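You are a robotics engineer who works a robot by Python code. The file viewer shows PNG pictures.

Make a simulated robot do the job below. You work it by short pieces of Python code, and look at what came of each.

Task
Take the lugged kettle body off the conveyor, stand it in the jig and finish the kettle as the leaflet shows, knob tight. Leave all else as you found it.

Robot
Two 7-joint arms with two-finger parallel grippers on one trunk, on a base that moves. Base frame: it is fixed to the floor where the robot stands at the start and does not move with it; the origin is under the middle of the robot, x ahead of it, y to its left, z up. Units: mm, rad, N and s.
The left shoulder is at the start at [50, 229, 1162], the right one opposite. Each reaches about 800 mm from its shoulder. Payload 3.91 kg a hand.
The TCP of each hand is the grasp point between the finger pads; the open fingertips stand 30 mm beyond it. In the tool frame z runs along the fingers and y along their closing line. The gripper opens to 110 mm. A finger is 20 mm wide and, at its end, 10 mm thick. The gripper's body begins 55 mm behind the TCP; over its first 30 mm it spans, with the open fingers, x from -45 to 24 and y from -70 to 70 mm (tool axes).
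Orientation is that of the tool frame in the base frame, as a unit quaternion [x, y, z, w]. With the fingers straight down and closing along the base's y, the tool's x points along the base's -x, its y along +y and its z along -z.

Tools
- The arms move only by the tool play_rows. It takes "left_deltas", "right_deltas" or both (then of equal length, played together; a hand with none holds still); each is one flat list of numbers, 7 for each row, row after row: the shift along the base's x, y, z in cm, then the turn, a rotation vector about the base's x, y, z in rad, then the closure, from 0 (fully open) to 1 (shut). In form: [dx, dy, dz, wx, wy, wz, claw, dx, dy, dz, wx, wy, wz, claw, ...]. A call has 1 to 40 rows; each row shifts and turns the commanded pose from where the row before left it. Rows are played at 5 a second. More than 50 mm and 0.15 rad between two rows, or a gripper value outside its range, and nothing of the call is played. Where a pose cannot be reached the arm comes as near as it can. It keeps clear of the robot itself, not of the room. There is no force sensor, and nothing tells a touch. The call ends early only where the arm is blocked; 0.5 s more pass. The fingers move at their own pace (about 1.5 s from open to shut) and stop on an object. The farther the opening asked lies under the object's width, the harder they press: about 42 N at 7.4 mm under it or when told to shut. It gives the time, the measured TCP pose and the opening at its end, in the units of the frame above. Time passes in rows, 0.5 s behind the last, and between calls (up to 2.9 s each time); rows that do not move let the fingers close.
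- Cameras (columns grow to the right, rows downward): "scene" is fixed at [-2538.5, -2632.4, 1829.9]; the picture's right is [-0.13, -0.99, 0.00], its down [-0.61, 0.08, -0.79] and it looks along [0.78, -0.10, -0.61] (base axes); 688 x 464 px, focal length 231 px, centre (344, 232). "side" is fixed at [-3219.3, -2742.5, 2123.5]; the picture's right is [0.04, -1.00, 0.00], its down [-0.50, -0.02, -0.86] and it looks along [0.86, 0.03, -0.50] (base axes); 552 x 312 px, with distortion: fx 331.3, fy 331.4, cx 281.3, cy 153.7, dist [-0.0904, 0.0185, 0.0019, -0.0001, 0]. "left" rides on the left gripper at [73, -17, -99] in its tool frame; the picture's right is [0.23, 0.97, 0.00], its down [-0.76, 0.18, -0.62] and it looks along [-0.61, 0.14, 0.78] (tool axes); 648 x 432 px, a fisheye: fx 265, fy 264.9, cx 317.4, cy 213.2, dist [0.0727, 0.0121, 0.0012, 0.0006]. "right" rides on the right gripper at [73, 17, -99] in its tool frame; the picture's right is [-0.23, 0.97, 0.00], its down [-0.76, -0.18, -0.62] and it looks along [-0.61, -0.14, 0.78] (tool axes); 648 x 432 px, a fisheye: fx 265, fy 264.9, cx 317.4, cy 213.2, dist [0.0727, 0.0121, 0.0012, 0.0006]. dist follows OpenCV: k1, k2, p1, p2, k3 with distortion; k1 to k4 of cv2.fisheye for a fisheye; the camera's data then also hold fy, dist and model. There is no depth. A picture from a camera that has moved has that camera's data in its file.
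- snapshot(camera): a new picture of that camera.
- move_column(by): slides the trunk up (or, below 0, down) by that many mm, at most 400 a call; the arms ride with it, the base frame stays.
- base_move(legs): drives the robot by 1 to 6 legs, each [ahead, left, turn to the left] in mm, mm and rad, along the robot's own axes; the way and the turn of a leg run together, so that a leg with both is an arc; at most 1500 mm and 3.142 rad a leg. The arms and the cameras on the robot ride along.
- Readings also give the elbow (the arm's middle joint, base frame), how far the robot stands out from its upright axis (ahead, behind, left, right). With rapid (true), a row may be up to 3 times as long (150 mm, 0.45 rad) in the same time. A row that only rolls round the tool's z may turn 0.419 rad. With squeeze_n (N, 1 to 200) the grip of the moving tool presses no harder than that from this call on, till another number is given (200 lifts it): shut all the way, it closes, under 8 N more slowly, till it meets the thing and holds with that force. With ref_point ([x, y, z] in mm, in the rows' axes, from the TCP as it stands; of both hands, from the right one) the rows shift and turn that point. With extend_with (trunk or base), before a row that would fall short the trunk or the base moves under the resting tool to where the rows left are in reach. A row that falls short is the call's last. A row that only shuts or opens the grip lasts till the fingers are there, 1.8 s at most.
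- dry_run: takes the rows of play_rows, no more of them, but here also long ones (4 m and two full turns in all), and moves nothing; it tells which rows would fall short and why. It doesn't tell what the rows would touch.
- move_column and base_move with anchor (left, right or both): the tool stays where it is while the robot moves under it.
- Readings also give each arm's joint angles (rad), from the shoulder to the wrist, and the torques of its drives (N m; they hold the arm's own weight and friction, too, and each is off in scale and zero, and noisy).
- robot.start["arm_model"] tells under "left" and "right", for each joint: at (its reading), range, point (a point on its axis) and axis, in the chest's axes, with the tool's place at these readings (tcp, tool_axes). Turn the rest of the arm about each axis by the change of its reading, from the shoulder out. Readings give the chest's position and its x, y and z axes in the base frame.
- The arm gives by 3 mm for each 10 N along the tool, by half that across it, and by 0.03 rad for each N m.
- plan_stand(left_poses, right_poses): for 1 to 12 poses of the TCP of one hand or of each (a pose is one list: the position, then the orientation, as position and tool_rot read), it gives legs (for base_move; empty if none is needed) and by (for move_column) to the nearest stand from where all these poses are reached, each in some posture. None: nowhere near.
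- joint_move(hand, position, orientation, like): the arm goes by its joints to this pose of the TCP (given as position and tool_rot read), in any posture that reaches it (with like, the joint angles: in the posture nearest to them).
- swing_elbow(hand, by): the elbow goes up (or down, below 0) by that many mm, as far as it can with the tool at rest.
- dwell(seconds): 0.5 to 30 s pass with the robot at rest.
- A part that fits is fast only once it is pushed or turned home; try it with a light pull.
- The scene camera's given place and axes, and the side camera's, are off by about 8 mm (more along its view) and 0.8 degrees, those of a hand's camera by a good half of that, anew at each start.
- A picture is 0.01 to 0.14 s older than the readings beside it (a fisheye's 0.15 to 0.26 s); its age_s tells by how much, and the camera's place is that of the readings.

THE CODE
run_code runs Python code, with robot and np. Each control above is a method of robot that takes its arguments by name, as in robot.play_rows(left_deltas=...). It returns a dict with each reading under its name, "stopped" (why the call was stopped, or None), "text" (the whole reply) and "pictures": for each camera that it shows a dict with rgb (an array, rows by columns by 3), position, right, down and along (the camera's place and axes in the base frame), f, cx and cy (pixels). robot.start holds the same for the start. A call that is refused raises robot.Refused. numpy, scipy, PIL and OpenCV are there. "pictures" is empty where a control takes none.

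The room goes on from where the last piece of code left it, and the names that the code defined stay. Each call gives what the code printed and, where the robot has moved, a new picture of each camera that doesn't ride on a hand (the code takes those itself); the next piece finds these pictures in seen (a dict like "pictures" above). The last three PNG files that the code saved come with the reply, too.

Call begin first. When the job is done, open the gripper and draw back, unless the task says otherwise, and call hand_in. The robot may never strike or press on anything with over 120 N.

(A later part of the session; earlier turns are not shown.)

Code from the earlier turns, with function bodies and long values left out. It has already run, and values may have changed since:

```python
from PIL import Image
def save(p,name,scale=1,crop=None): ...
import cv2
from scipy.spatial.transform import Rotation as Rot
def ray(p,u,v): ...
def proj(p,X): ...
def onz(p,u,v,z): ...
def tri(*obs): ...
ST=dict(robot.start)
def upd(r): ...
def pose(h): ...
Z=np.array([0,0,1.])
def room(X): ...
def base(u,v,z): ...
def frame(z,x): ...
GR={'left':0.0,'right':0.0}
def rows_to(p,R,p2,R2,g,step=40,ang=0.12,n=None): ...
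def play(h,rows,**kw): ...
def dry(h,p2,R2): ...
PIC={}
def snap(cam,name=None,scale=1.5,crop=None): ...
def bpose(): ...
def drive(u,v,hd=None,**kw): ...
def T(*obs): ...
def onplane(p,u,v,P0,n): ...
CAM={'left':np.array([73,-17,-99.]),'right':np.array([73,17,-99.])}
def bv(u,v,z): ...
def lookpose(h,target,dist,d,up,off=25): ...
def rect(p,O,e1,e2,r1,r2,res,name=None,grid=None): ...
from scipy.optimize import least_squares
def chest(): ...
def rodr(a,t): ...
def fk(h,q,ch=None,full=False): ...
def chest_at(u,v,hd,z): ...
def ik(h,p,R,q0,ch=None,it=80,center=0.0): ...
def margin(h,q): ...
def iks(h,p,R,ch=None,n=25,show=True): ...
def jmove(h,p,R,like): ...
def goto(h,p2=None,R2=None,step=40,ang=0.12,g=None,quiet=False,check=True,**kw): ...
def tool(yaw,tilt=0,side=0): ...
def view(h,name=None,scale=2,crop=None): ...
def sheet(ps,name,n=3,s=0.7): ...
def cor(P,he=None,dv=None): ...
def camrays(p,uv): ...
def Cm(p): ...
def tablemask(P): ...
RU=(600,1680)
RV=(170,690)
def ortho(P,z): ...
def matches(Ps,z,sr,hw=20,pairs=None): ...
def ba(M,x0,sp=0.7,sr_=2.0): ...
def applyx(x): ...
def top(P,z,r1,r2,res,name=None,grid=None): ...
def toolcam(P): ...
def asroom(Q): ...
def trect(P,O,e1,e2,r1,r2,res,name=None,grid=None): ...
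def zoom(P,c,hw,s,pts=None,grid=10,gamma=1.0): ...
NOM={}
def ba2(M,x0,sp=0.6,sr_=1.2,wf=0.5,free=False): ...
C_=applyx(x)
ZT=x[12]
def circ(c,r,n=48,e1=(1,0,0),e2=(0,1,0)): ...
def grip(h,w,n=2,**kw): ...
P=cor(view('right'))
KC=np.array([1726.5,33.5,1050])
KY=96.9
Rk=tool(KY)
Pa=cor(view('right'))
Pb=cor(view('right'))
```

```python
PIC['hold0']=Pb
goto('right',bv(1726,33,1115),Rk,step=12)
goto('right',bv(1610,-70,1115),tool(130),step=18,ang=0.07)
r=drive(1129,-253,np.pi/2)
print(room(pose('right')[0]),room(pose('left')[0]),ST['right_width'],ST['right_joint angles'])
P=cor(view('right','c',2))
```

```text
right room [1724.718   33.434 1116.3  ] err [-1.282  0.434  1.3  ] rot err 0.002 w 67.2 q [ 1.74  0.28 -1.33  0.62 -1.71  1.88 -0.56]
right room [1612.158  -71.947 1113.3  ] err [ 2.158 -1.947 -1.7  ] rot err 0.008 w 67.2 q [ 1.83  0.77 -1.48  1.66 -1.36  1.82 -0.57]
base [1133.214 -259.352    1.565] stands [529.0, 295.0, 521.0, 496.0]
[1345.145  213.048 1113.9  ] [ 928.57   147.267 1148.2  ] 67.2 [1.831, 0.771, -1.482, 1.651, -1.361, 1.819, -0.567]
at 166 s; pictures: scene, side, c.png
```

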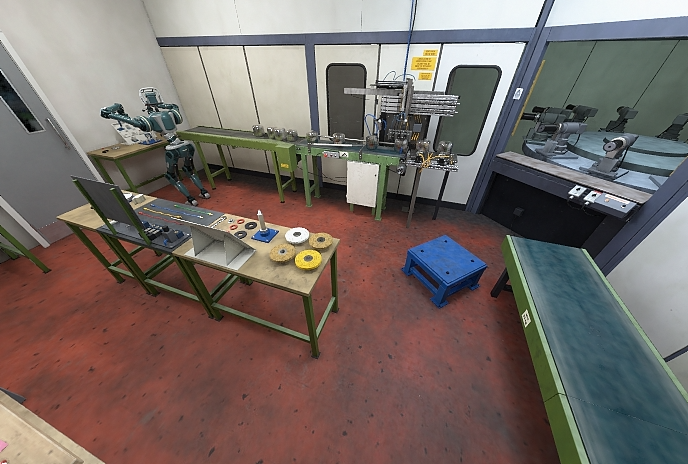

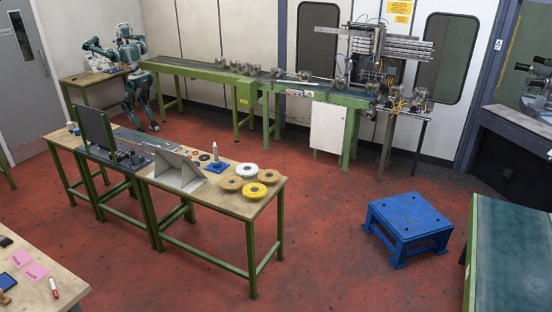

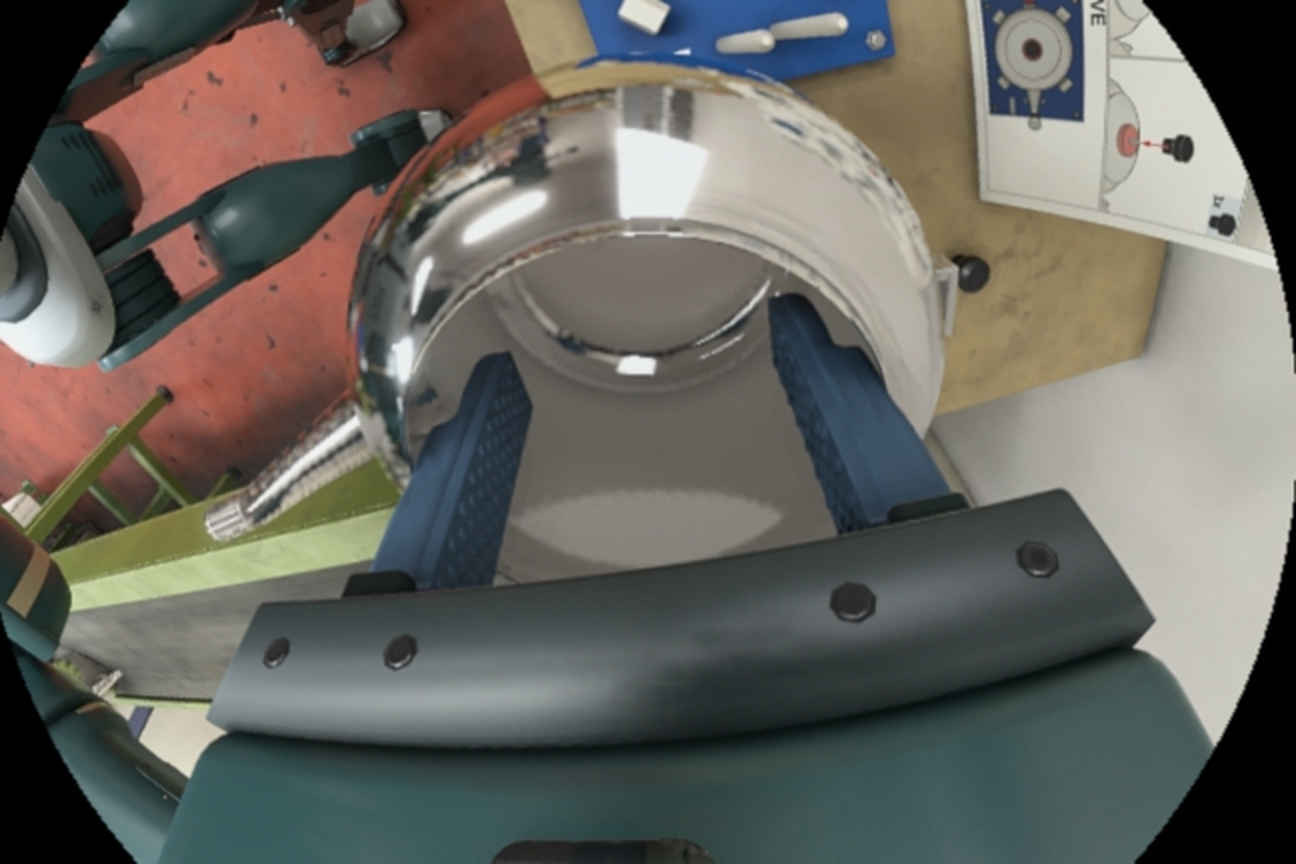

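```python
JC=np.array([1191.7,309,831.])
goto('right',bv(1260,270,1115),tool(222),step=18,ang=0.08)
goto('right',bv(1191.7,309,1105),tool(270),step=18,ang=0.08)
Pr=cor(view('right','c',2))
p,R=lookpose('left',(1190,309,930),340,(0.75,0.5,-0.35),(0,0,1),20)
print(room(p),dry('left',p,R))
```

```text
right room [1259.761  268.899 1115.3  ] err [-0.239 -1.101  0.3  ] rot err 0.005 w 67.2 q [ 1.78  0.44 -1.45  1.31 -1.43  1.82 -1.41]
right room [1193.13   308.473 1106.3  ] err [ 1.43  -0.527  1.3  ] rot err 0.003 w 67.2 q [ 1.77  0.16 -1.46  0.96 -1.49  1.8  -2.33]
[1016.775  173.086  977.974] every row is in reach
at 176 s; pictures: scene, side, c.png
```

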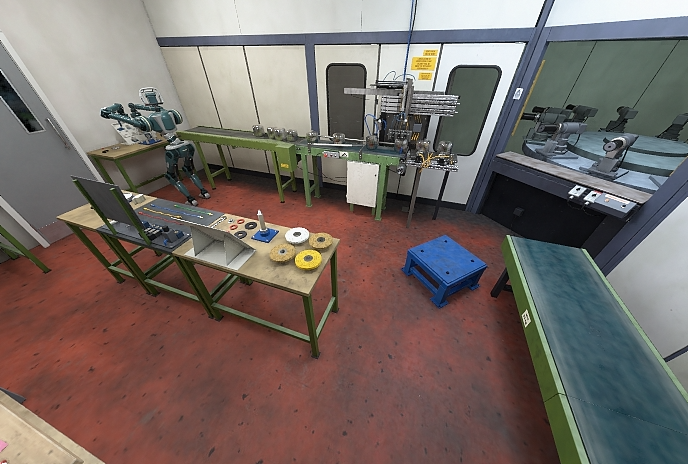

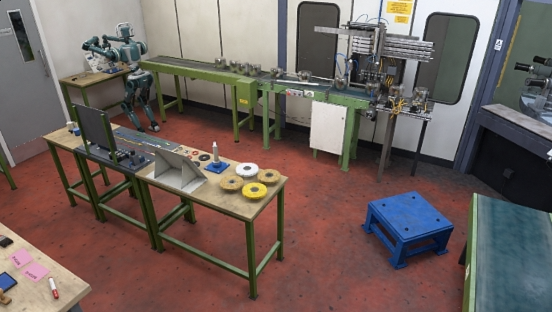

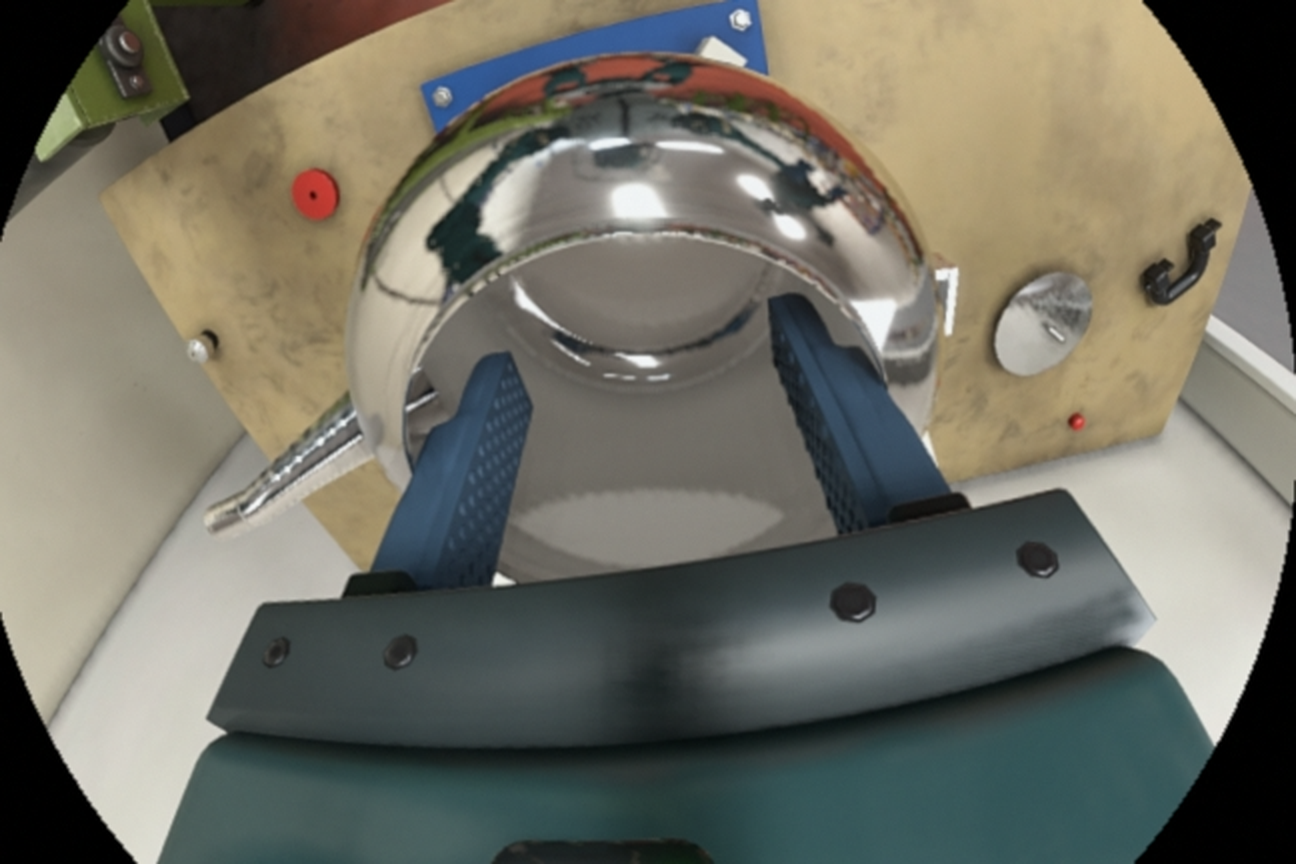

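```python
O_=[ortho(P,ZT) for P in C_]
num=0;den=0
a_,b_=np.meshgrid(np.arange(RU[0],RU[1]),np.arange(RV[1],RV[0],-1))
for P,(im,mm) in zip(C_,O_):
    c=room(P['position']);d2=(a_-c[0])**2+(b_-c[1])**2+(c[2]-ZT)**2;w=cv2.erode(mm.astype(np.uint8),np.ones((7,7)))/(d2/(c[2]-ZT))**4*1e10
    num=num+im*w;den=den+w
MOS=(num/(den+1e-12)).astype(np.float32);MOSM=den>0
Image.fromarray(np.clip(128+MOS*1500,0,255).astype(np.uint8)).save('mos.png')
def loc(P,sr=5,hw=18,verbose=True,sp=1.0,sr_=1.5,its=2):
    dv=np.zeros(6)
    for it in range(its):
        Q=cor(P,None,dv);im,mm=ortho(Q,ZT);E=cv2.erode((mm&MOSM).astype(np.uint8),np.ones((2*hw+1,2*hw+1)),borderValue=0);X=[];uv=[]
        for y in range(hw+sr,im.shape[0]-hw-sr,14):
            for x_ in range(hw+sr,im.shape[1]-hw-sr,14):
                if not E[y,x_]:continue
                t=im[y-hw:y+hw+1,x_-hw:x_+hw+1]
                if t.std()<0.008:continue
                s=cv2.matchTemplate(MOS[y-hw-sr:y+hw+sr+1,x_-hw-sr:x_+hw+sr+1],t,cv2.TM_CCOEFF_NORMED)
                _,mx,_,(a,b)=cv2.minMaxLoc(s)
                if mx<0.7 or min(a,b)==0 or max(a,b)==2*sr:continue
                fx=lambda l,c,r:0.5*(l-r)/(l-2*c+r)
                X.append(bv(RU[0]+x_+a-sr+fx(*s[b,a-1:a+2]),RV[1]-y-(b-sr+fx(*s[b-1:b+2,a])),ZT));uv.append(proj(Q,bv(RU[0]+x_,RV[1]-y,ZT))[0])
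        if len(X)<6:
            if verbose:print('loc: few matches',len(X))
            Q=cor(P);Q['true']=P['tcp'];Q['dv']=np.zeros(6);return Q
        X=np.array(X);uv=np.array(uv)
        def f(d):
            e=(proj(cor(P,None,d),X)-uv)/0.35;n2=(e**2).sum(1,keepdims=True);e=e*np.sqrt(4*np.log1p(n2/4)/(n2+1e-12))*0.5
            return np.r_[e.ravel(),d[:3]/sp,d[3:]/sr_]
        s=least_squares(f,dv);dv=s.x
    Q=cor(P,None,dv);Q['dv']=dv
    n=cor(NOMX[P['hand']]);Rt=Cm(Q)@Cm(n).T;Q['true']=(Q['position']-Rt@n['position'],Rot.from_matrix(Rt))
    if verbose:print('loc n',len(X),'res %.2f'%np.median(np.linalg.norm(proj(Q,X)-uv,axis=1)),'dv',dv,'sd',np.sqrt(np.diag(np.linalg.inv(s.jac.T@s.jac)))[:3],'TCP',room(Q['true'][0]))
    return Q
# exact nominal mounts, from the start picture of the left hand (tool straight down)
NOMX={}
for h,sg in(('left',1),('right',-1)):
    NOMX[h]=dict(NOM[h]);NOMX[h].update(position=CAM[h].copy())
    print(h,NOM[h]['right'],NOM[h]['down'],NOM[h]['along'])
al=(NOM['left']['along']+NOM['right']['along']*[1,-1,1])/2;al/=np.linalg.norm(al);ri=np.cross(al,[0,0,1.]);ri/=np.linalg.norm(ri)
NOMX['left'].update(along=al,right=ri,down=np.cross(al,ri))
al=al*[1,-1,1];ri=np.cross(al,[0,0,1.]);ri/=np.linalg.norm(ri);NOMX['right'].update(along=al,right=ri,down=np.cross(al,ri))
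print(NOMX['left']['right'],NOMX['left']['down'],NOMX['left']['along'])
def toolcam(P): 
    Q=cor(NOMX[P['hand']]);Q['rgb']=P['rgb'];return Q
Pr=loc(Pr);print(room(Pr['tcp'][0]))
goto('left',bv(960,150,1060),tool(50,45))
goto('left',p,R,step=25)
Pl=loc(view('left','c',2))
```

```text
left [0.227 0.974 0.   ] [-0.761  0.178 -0.623] [-0.607  0.141  0.782]
right [-0.226  0.974  0.   ] [-0.762 -0.177 -0.623] [-0.607 -0.141  0.782]
[ 0.227  0.974 -0.   ] [-0.762  0.177 -0.623] [-0.607  0.141  0.782]
loc n 104 res 0.15 dv [-0.355  0.365  0.063 -0.45   0.133 -0.482] sd [0.419 0.4   0.187] TCP [1191.828  308.456 1106.583]
[1193.263  308.204 1106.5  ]
left room [ 959.71   150.164 1061.4  ] err [-0.29   0.164  1.4  ] rot err 0.003 w 110.0 q [ 2.07  1.26 -1.97  2.41 -1.83  0.81  0.6 ]
left room [1015.541  173.519  976.4  ] err [-1.234  0.433 -1.574] rot err 0.005 w 110.0 q [ 0.43  1.09 -0.92  2.13 -2.88 -0.11  0.71]
loc n 30 res 0.21 dv [-0.499 -0.909  0.239 -0.237  0.364 -0.533] sd [0.422 0.523 0.588] TCP [1016.583  173.68   977.649]
at 185 s; pictures: scene, side, mos.png, c.png
```

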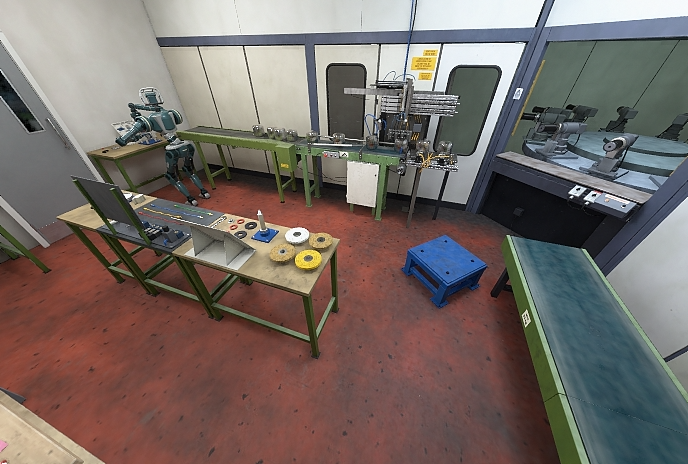

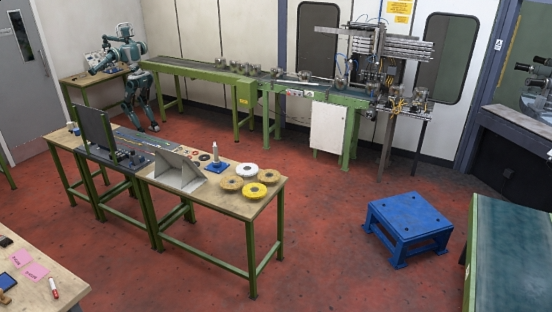

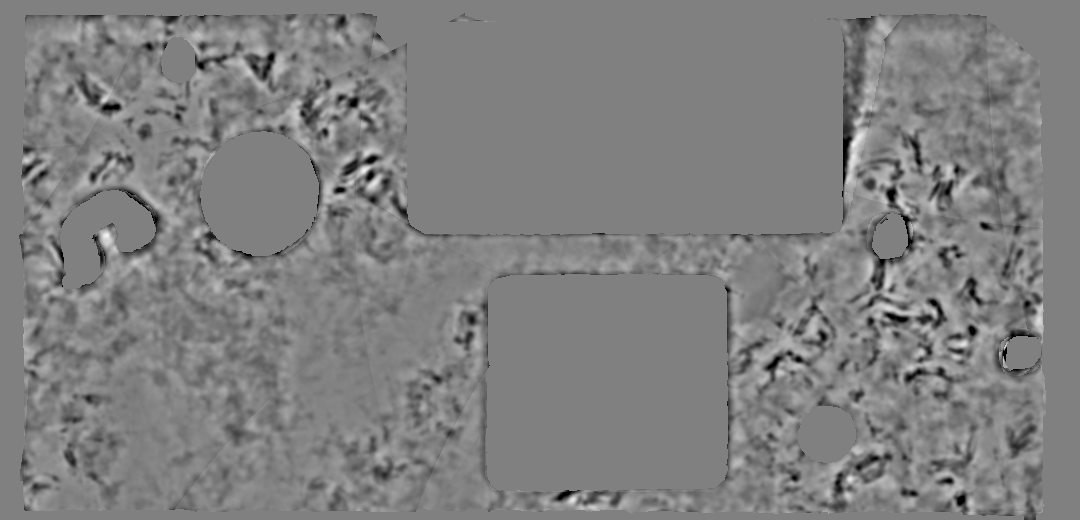

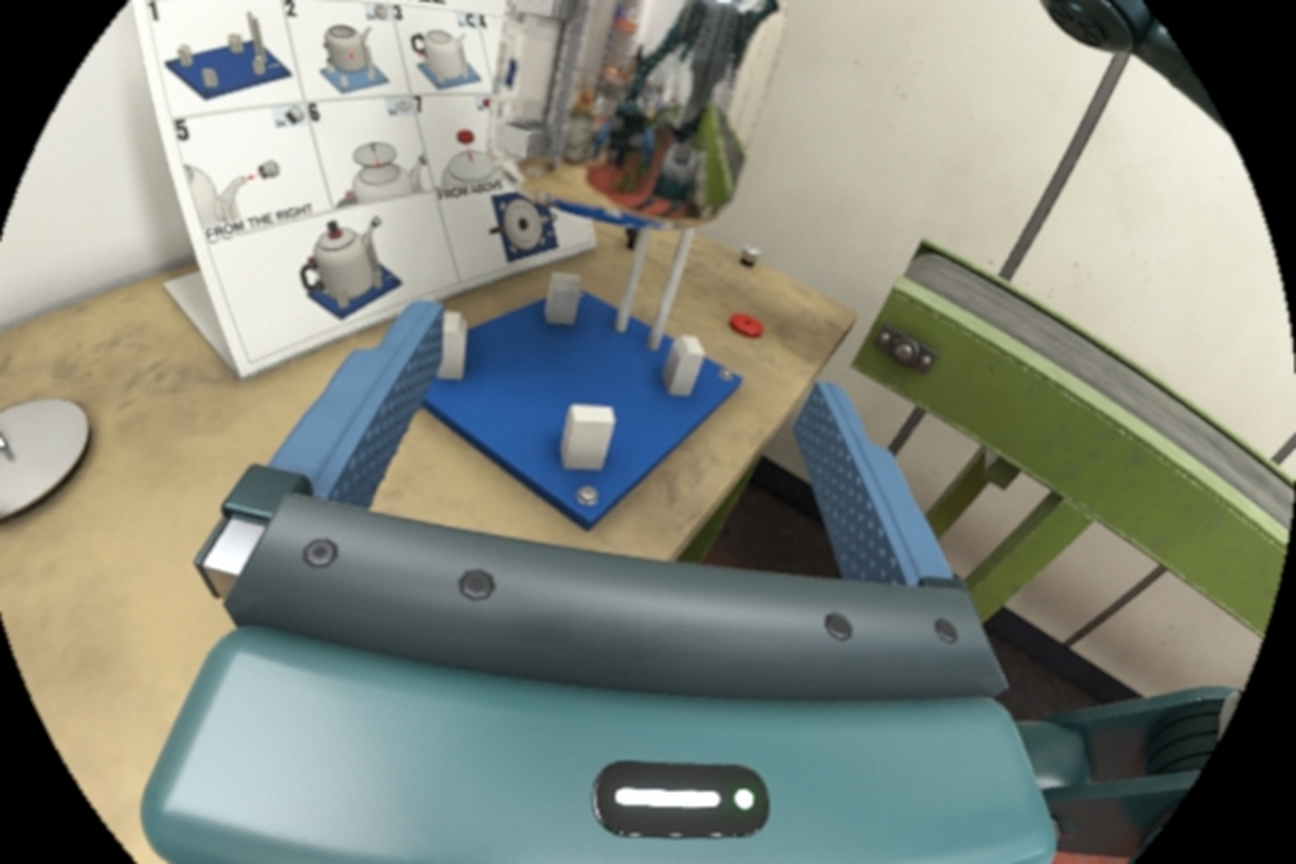

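```python
a=trect(Pr,(0,0,-16.5),(0,1,0),(1,0,0),(-140,90),(-40,70),5,None,10)
b=trect(Pr,(0,0,-11),(0,1,0),(1,0,0),(-140,90),(-40,70),5,None,10)
sheet([a,b],'sh',1,1)
goto('right',bv(1191.7,309,1012),tool(270),step=10)
Pr=loc(view('right'));Pl=loc(view('left'))
sheet([zoom(Pr,(324,170),(324,170),1.8,None,50),zoom(Pl,(300,150),(162,85),3.6,None,50)],'sh2',1,1)
```

```text
right room [1191.479  309.33  1009.8  ] err [-0.221  0.33  -2.2  ] rot err 0.006 w 67.2 q [ 1.61  0.21 -1.51  1.08 -1.57  1.64 -2.28]
loc n 126 res 0.16 dv [ 0.158 -0.129 -0.332 -0.267  0.983  2.366] sd [0.281 0.247 0.126] TCP [1191.09   308.861 1011.58 ]
loc n 29 res 0.21 dv [-0.494 -0.869  0.181 -0.256  0.33  -0.539] sd [0.426 0.525 0.59 ] TCP [1016.574  173.709  977.593]
at 194 s; pictures: scene, side, sh.png, sh2.png
```

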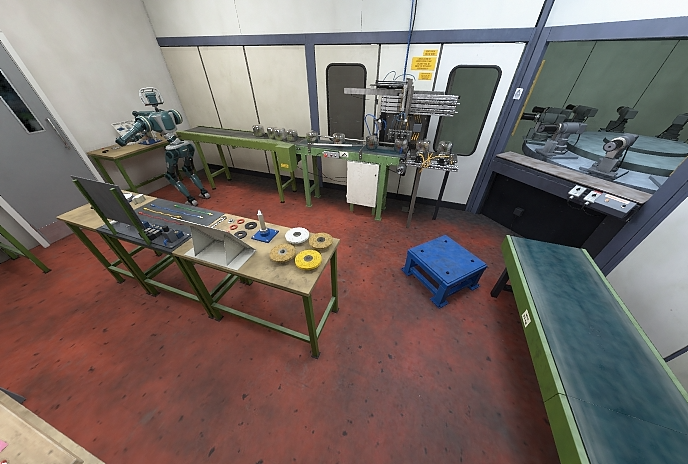

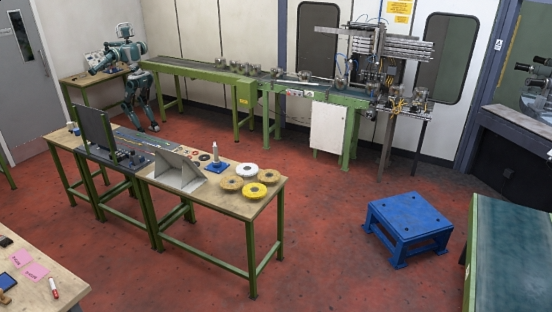

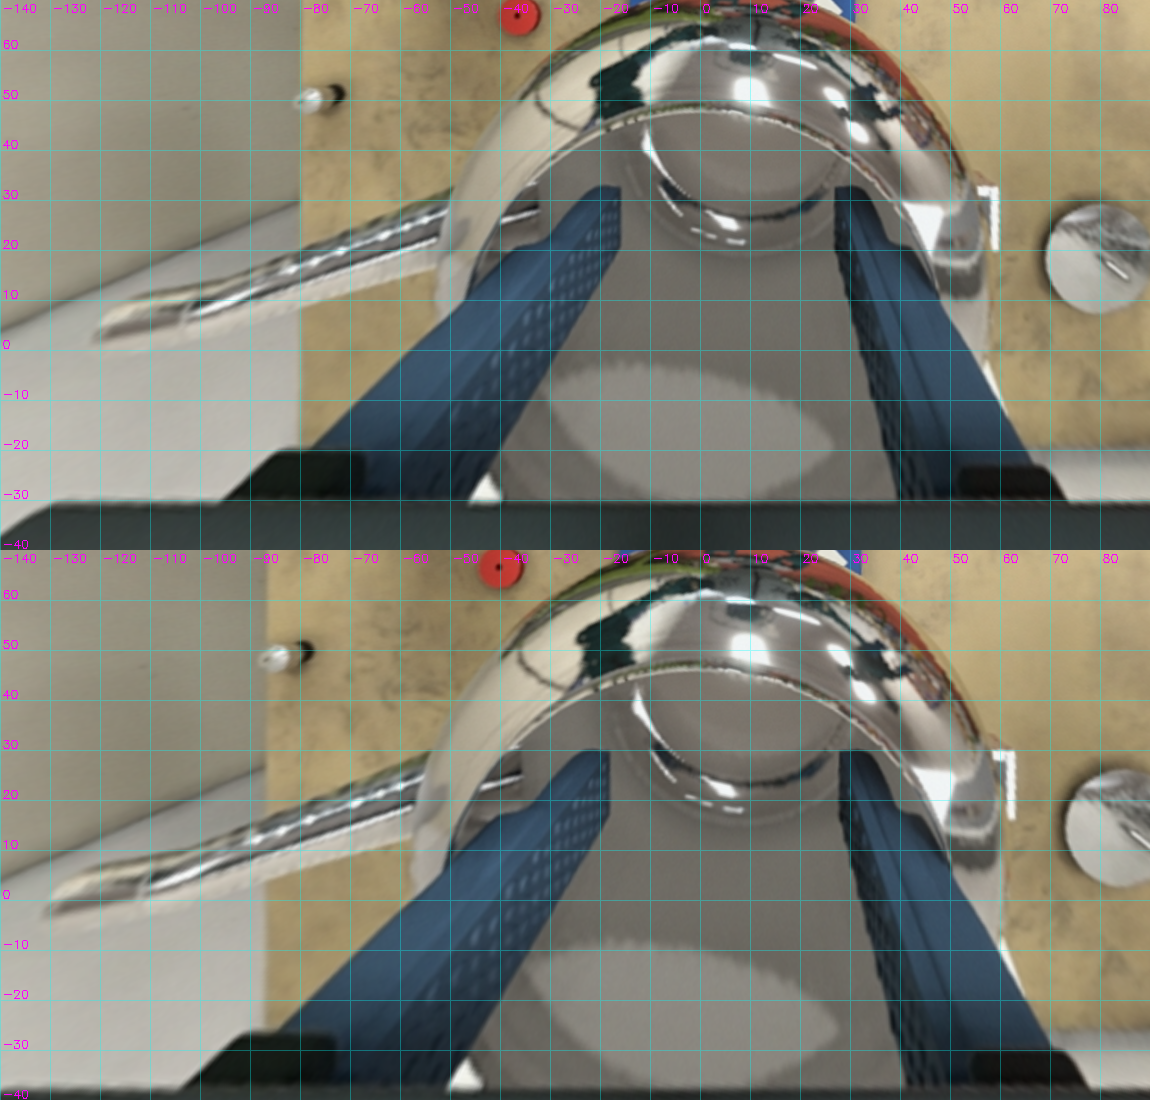

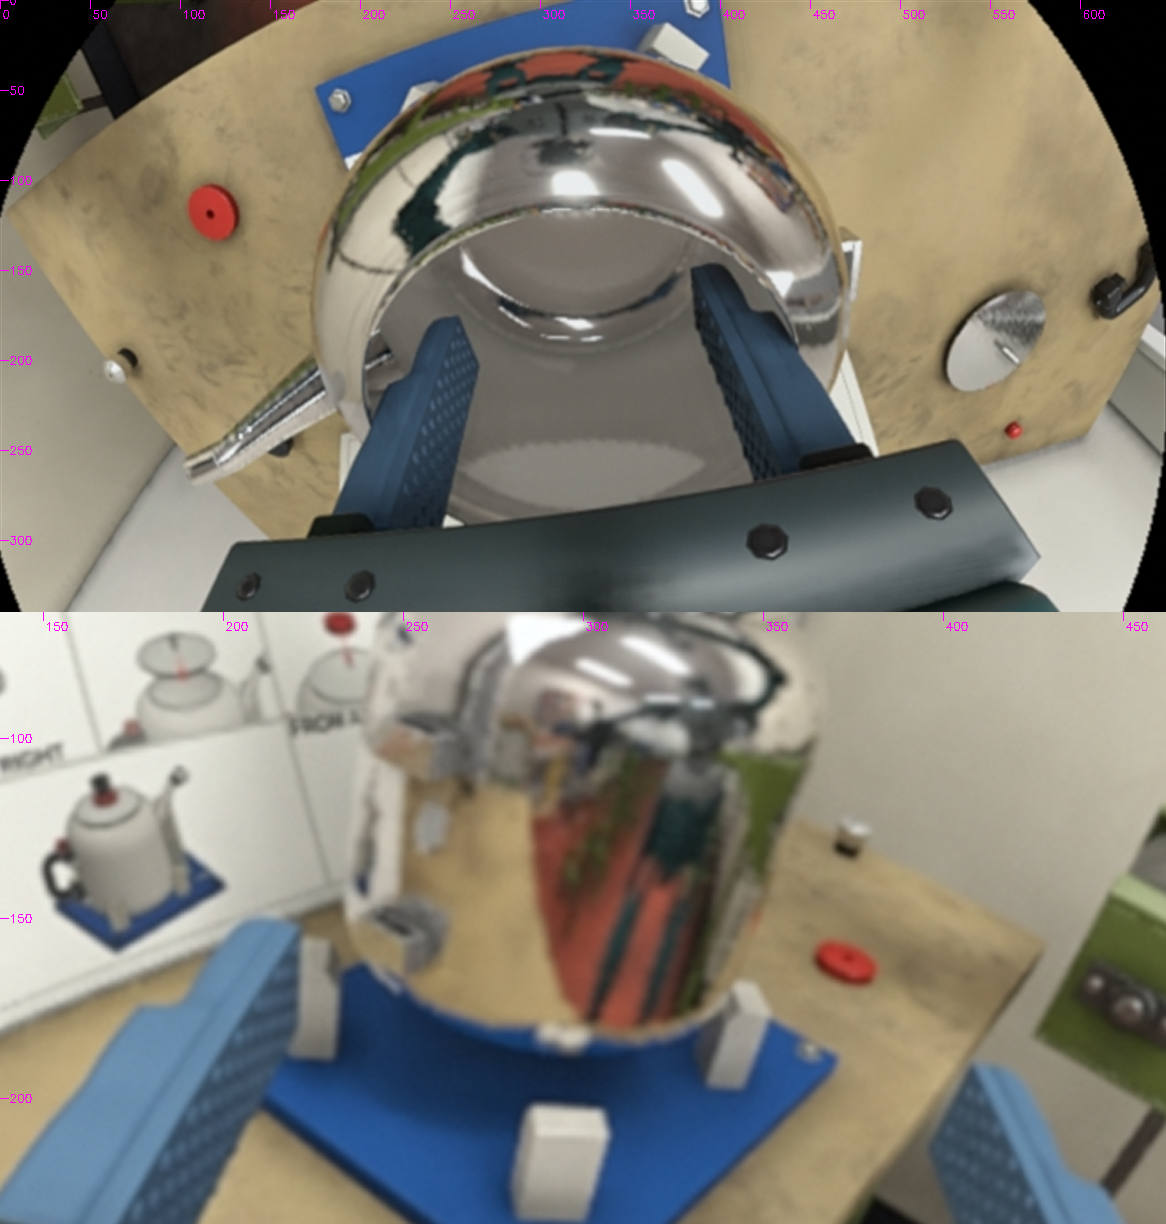

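```python
def kettle_pts(cz):
    c=np.array(cz,float)
    return np.vstack([circ(c+[0,0,dz],r,36) for dz,r in((150,50),(105,75),(60,75),(15,75),(0,62))])
def force(h,ref=None):
    q=ST[h+'_joint angles'];pp,RR,pts,axs=fk(h,q,None,True);J=np.vstack([np.cross(axs,pp-pts).T/1000,axs.T])
    t=np.array(ST[h+'_joint torques'])
    if ref is None:return t
    w=np.array([1/.5,1/.5,1/.3,1/.3,1/.1,1/.1,1/.1]);A=J.T*w[:,None];reg=np.diag([0,0,0,3,3,3.])
    F=np.linalg.lstsq(np.vstack([A,reg]),np.r_[-(t-ref)*w,np.zeros(6)],rcond=None)[0];return np.round(room(F[:3]),1)
def rel(h,d,w=(0,0,0),n=None,step=3,**kw):
    """relative move, room axes"""
    d=bv(*d);w=bv(*w)
    if n is None:n=max(1,int(np.ceil(max(np.linalg.norm(d)/step,np.linalg.norm(w)/0.05))))
    return play(h,[list(d/n/10)+list(w/n)+[GR[h]]]*n,**kw)
im0=zoom(Pl,(300,130),(110,100),3.2,proj(Pl,kettle_pts((1191.1,308.9,1011.6-133.6))),50)
t0=force('right')
for k in range(3):
    rel('right',(0.15,0,-10));print(room(pose('right')[0]),force('right',t0),ST['right_width'])
Pr=loc(view('right'));Pl=loc(view('left'))
zt=room(Pr['true'][0])
sheet([im0,zoom(Pl,(300,130),(110,100),3.2,proj(Pl,kettle_pts(zt-[0,0,133.6])),50)],'sh',2,1)
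save(Pr,'c.png',1.8)
```

```text
[1191.612  309.061 1001.   ] [ 0.7 -0.9  0.5] 67.2
[1191.031  309.108  992.4  ] [0.8 0.4 0.4] 67.2
[1190.902  310.272  980.8  ] [ 0.5 -0.5  0.3] 67.2
loc n 115 res 0.16 dv [ 0.956  0.715 -0.165 -0.783 -0.345  1.734] sd [0.252 0.215 0.118] TCP [1190.595  309.275  981.75 ]
loc n 29 res 0.22 dv [-0.517 -0.841  0.17  -0.275  0.408 -0.668] sd [0.43  0.526 0.589] TCP [1016.541  173.725  977.582]
at 205 s; pictures: scene, side, sh.png, c.png
```

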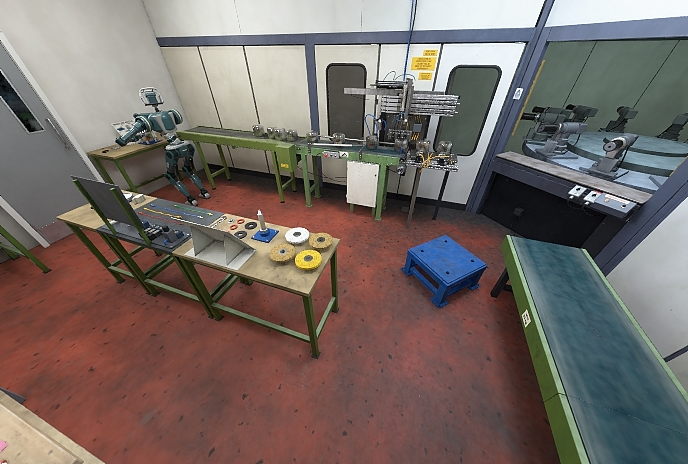

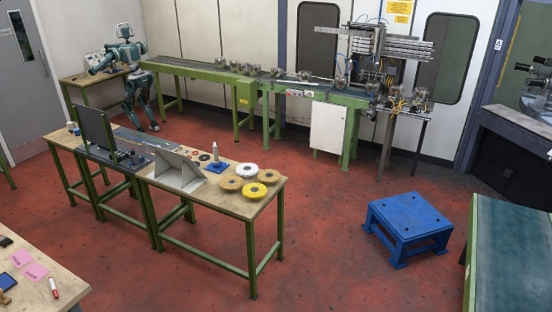

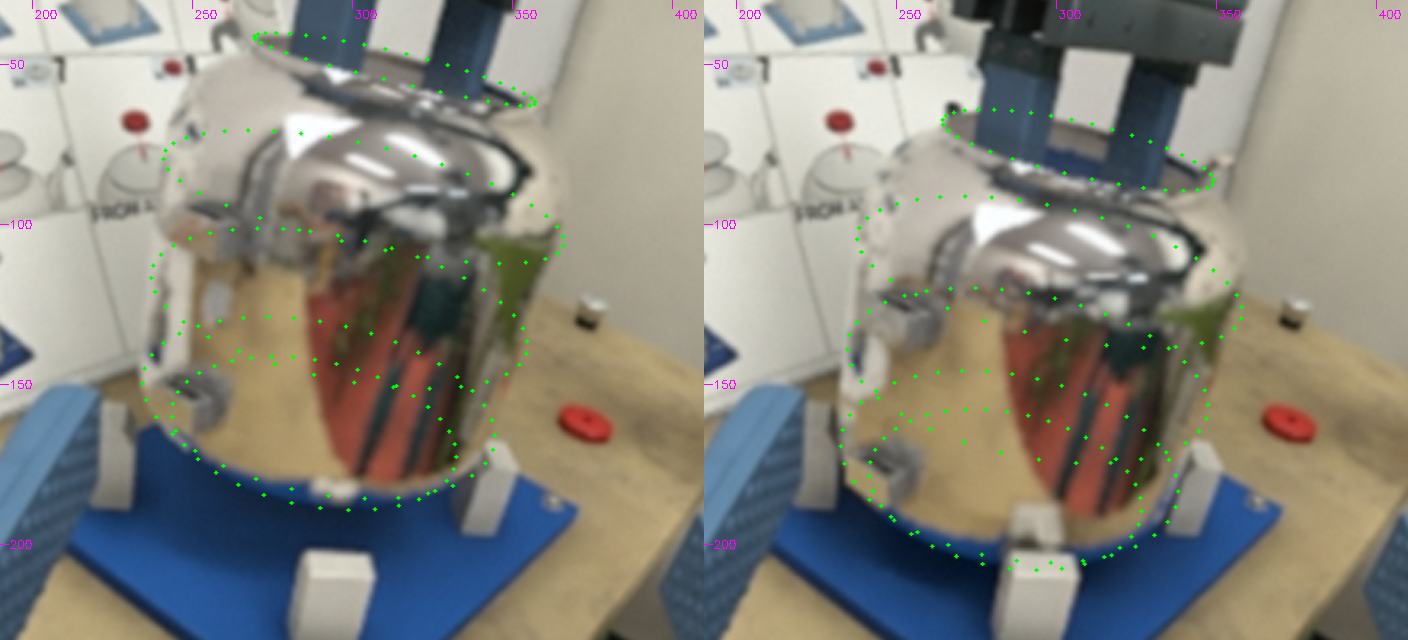

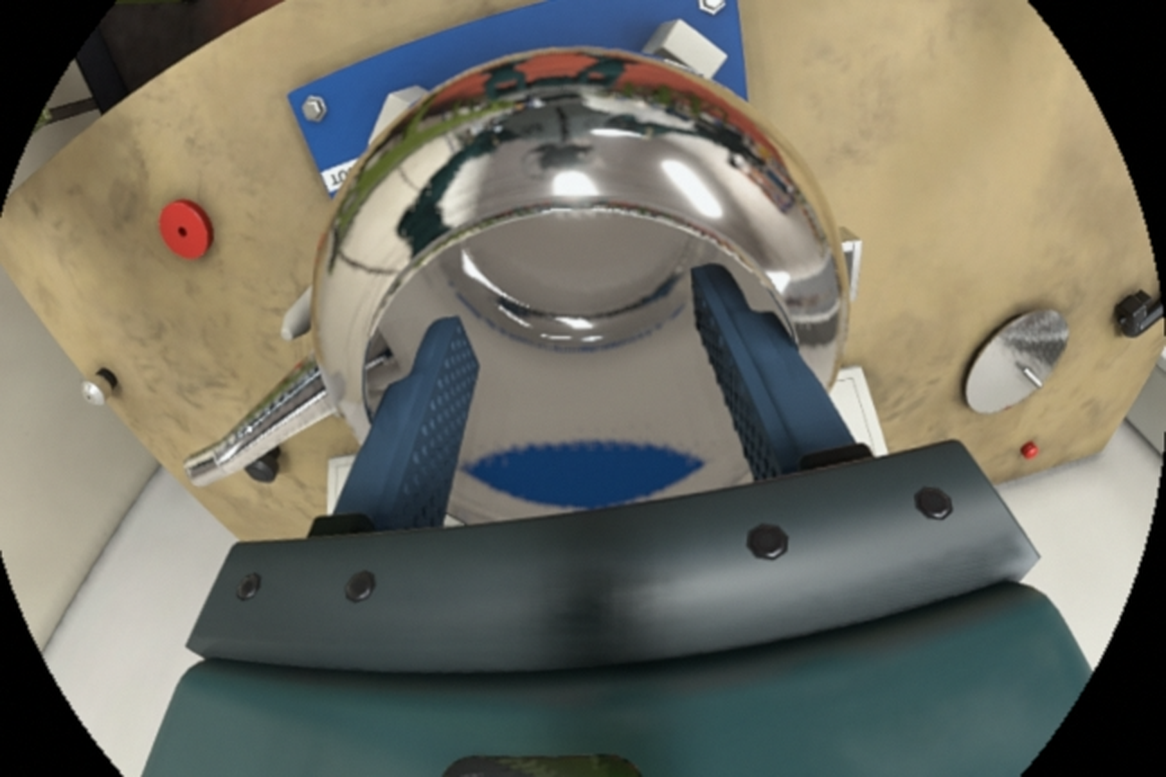

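```python
rel('right',(1.0,-0.2,-6));print(room(pose('right')[0]),force('right',t0))
rel('right',(0,0,-5));print(room(pose('right')[0]),force('right',t0))
for k in range(10):
    rel('right',(0,0,-1.5));F=force('right',t0);print(room(pose('right')[0]),F)
    if F[2]>4 or np.abs(F).max()>10:break
Pr=loc(view('right'));Pl=loc(view('left'))
zt=room(Pr['true'][0])
sheet([zoom(Pr,(324,170),(324,170),1.8,None,50),zoom(Pl,(300,150),(162,85),3.6,None,50)],'sh2',1,1)
```

```text
[1191.652  308.077  975.5  ] [1.1 0.5 0.4]
[1192.413  308.118  970.1  ] [-0.1  1.1  0.3]
[1193.047  309.993  968.7  ] [ 1.  -0.6  0.6]
[1192.69  310.04  966.9 ] [ 1.  -0.2  0.6]
[1191.617  310.179  967.4  ] [ 0.8 -0.2  1.8]
[1191.659  309.642  967.5  ] [0.2 0.9 6.2]
loc n 109 res 0.15 dv [-0.008 -0.577  0.565 -0.694  0.928  0.619] sd [0.246 0.204 0.115] TCP [1191.983  308.655  967.358]
loc n 28 res 0.16 dv [-0.513 -0.815  0.202 -0.192  0.313 -0.442] sd [0.425 0.525 0.59 ] TCP [1016.455  173.503  977.741]
at 216 s; pictures: scene, side, sh2.png
```

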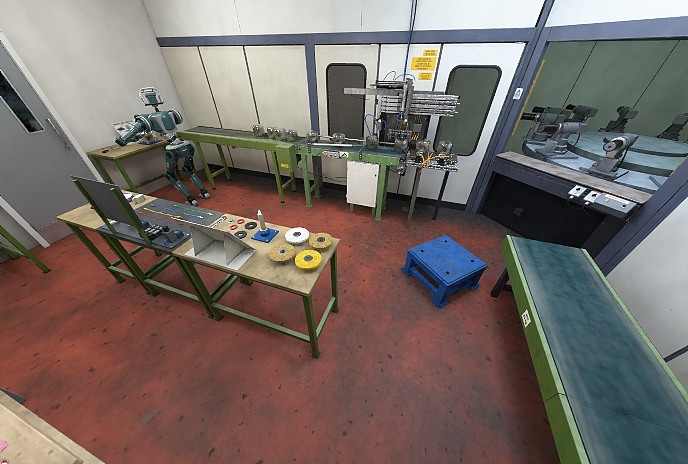

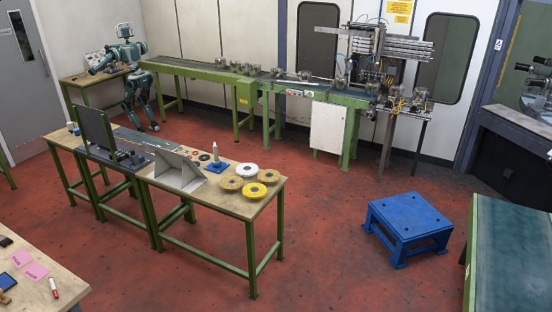

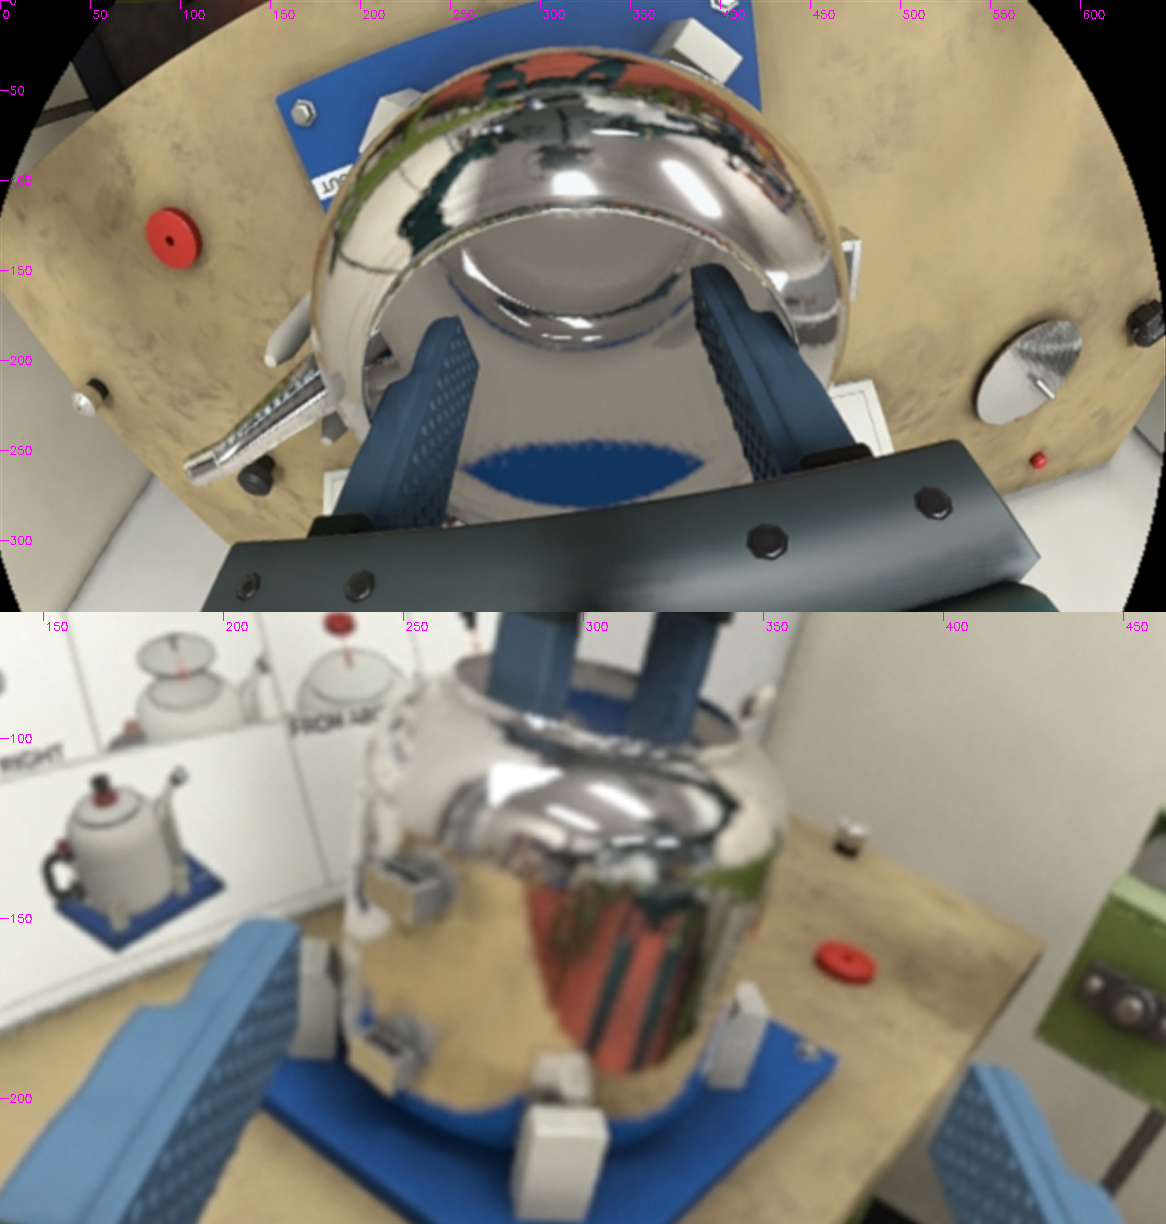

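```python
rel('right',(0,0,-3));print(room(pose('right')[0]),force('right',t0))
rel('right',(0,0,3.5));print(room(pose('right')[0]),force('right',t0))
grip('right',40,1)
goto('right',bv(1191.7,309,1075),tool(270),step=10)
Pr=loc(view('right'));Pl=loc(view('left'))
top(Pr,984,(1090,1340),(230,390),5,'c',10)
```

```text
[1192.194  309.237  967.3  ] [ 0.8  1.3 12. ]
[1192.195  309.461  967.2  ] [-0.3  2.4  4.6]
right width 40.1
right room [1193.097  311.022 1074.6  ] err [ 1.397  2.022 -0.4  ] rot err 0.003 w 40.1 q [ 1.71  0.18 -1.47  1.02 -1.52  1.75 -2.3 ]
loc n 163 res 0.12 dv [-0.182  0.823  0.252 -0.588  0.217  1.248] sd [0.322 0.308 0.14 ] TCP [1191.57   309.159 1074.67 ]
loc n 30 res 0.18 dv [-0.563 -0.868  0.227 -0.244  0.222 -0.403] sd [0.419 0.521 0.587] TCP [1016.518  173.482  977.762]
at 224 s; pictures: scene, side, c.png
```

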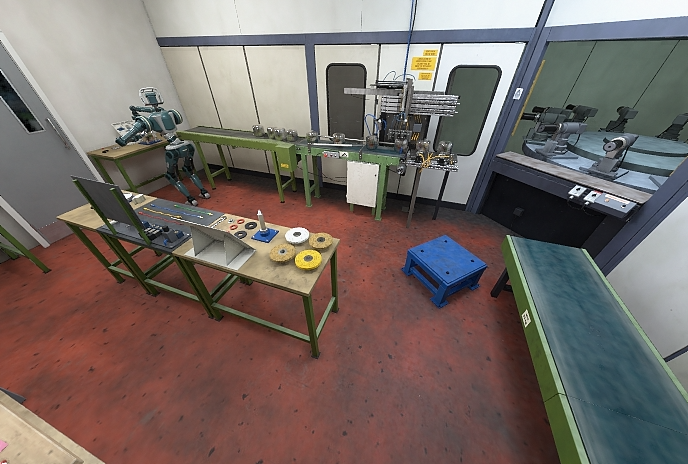

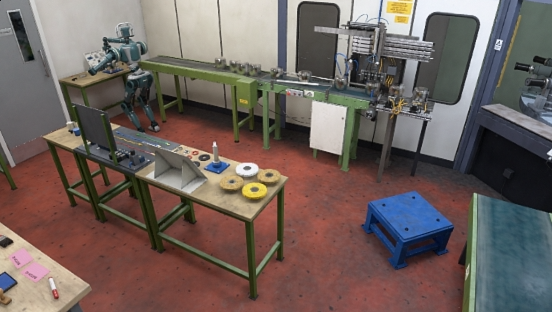

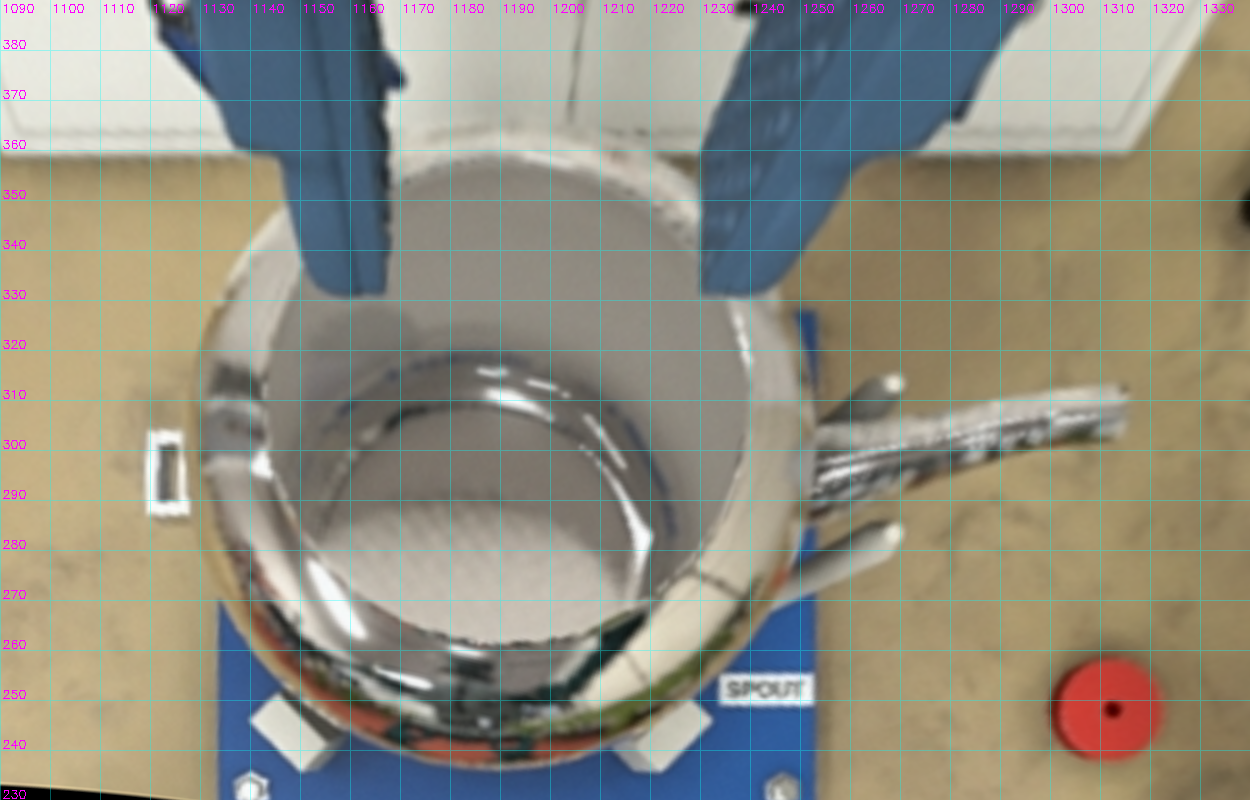

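```python
goto('left',bv(960,150,1060),tool(50,45),step=25)
goto('left',bv(820,200,1080),tool(90,20))
grip('right',110,1)
LV=[]
for p,R in [((1130,309,1040),tool(180,0)),((1110,330,1035),tool(230,0)),((1110,300,1035),tool(130,0))]:
    try:
        goto('right',bv(*p)+Z*0,R,step=15,ang=0.08);LV.append(loc(view('right')))
    except RuntimeError as e: print(p,e)
sheet([zoom(P,np.round(proj(P,bv(1110,309,915))[0]),(50,60),4.6) for P in LV],'sh',3,1)
```

```text
left room [ 959.561  147.079 1063.   ] err [-0.439 -2.921  3.   ] rot err 0.008 w 110.0 q [ 1.28  1.26 -1.12  2.42 -1.88  1.05  0.52]
left room [ 821.756  201.338 1078.9  ] err [ 1.756  1.338 -1.1  ] rot err 0.003 w 110.0 q [ 1.43  1.17 -1.1   2.   -1.73  1.66  0.79]
right width 110.1
right room [1127.163  308.107 1040.4  ] err [-2.837 -0.893  0.4  ] rot err 0.008 w 110.1 q [ 1.67  0.01 -1.51  0.89 -1.53  1.68 -0.7 ]
loc n 15 res 0.20 dv [ 0.378  0.069  0.341  0.023 -0.105 -0.32 ] sd [0.372 0.381 0.84 ] TCP [1128.401  306.883 1040.05 ]
right room [1111.427  328.662 1035.2  ] err [ 1.427 -1.338  0.2  ] rot err 0.003 w 110.1 q [ 1.66 -0.14 -1.52  0.6  -1.55  1.67 -1.71]
loc n 78 res 0.08 dv [-0.155  1.182  0.628  0.685  0.098  0.781] sd [0.34  0.3   0.472] TCP [1110.964  328.205 1034.747]
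right room [1110.09   300.673 1034.6  ] err [ 0.09   0.673 -0.4  ] rot err 0.004 w 110.1 q [ 1.67 -0.03 -1.53  0.87 -1.52  1.66  0.2 ]
loc n 108 res 0.11 dv [-0.614 -0.634  0.086 -0.041  0.389  0.133] sd [0.264 0.311 0.226] TCP [1109.827  301.561 1035.269]
at 243 s; pictures: scene, side, sh.png
```

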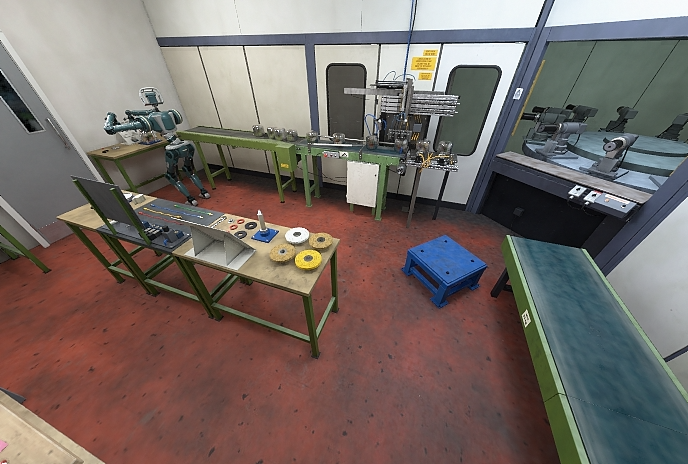

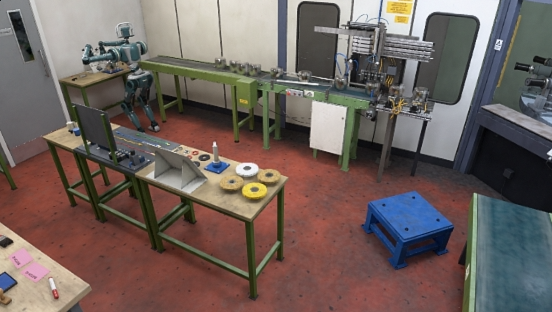

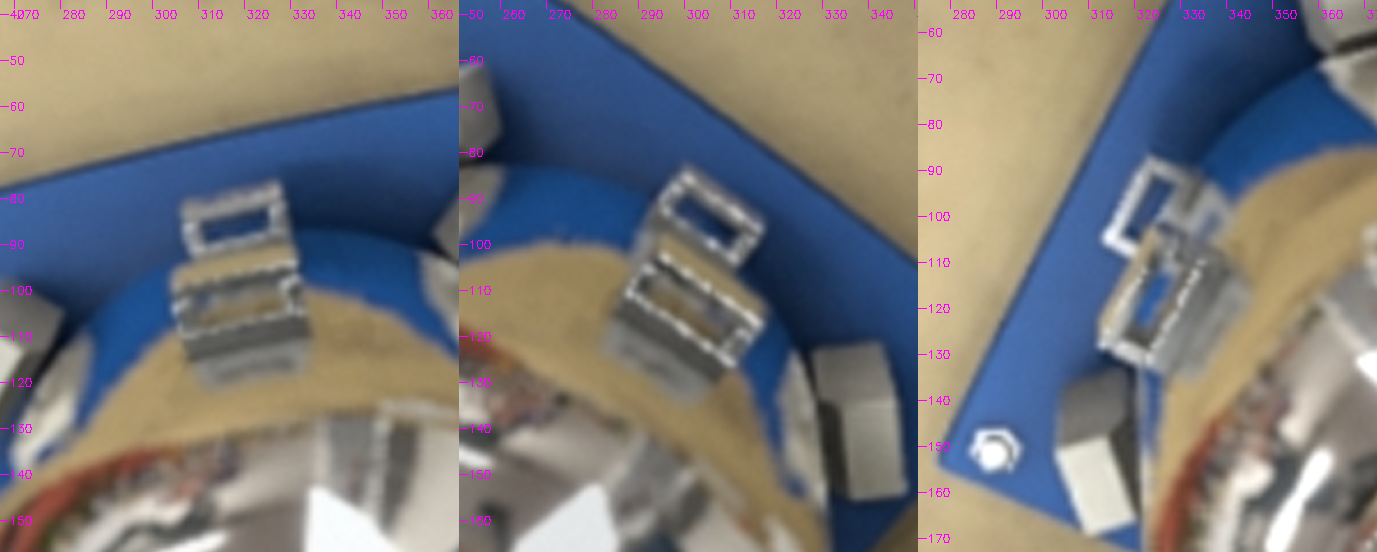

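```python
ims=[top(P,z,(1092,1124),(292,326),10.5,grid=5) for z in(937,875) for P in LV+[Pr]]
sheet(ims,'sh',4,1)
for P in LV+[Pr]:print(room(P['position']))
```

```text
[1057.134  320.505 1132.099]
[1054.248  283.148 1126.893]
[1074.633  365.115 1127.247]
[1177.333  237.69  1166.47 ]
at 243 s; pictures: sh.png
```

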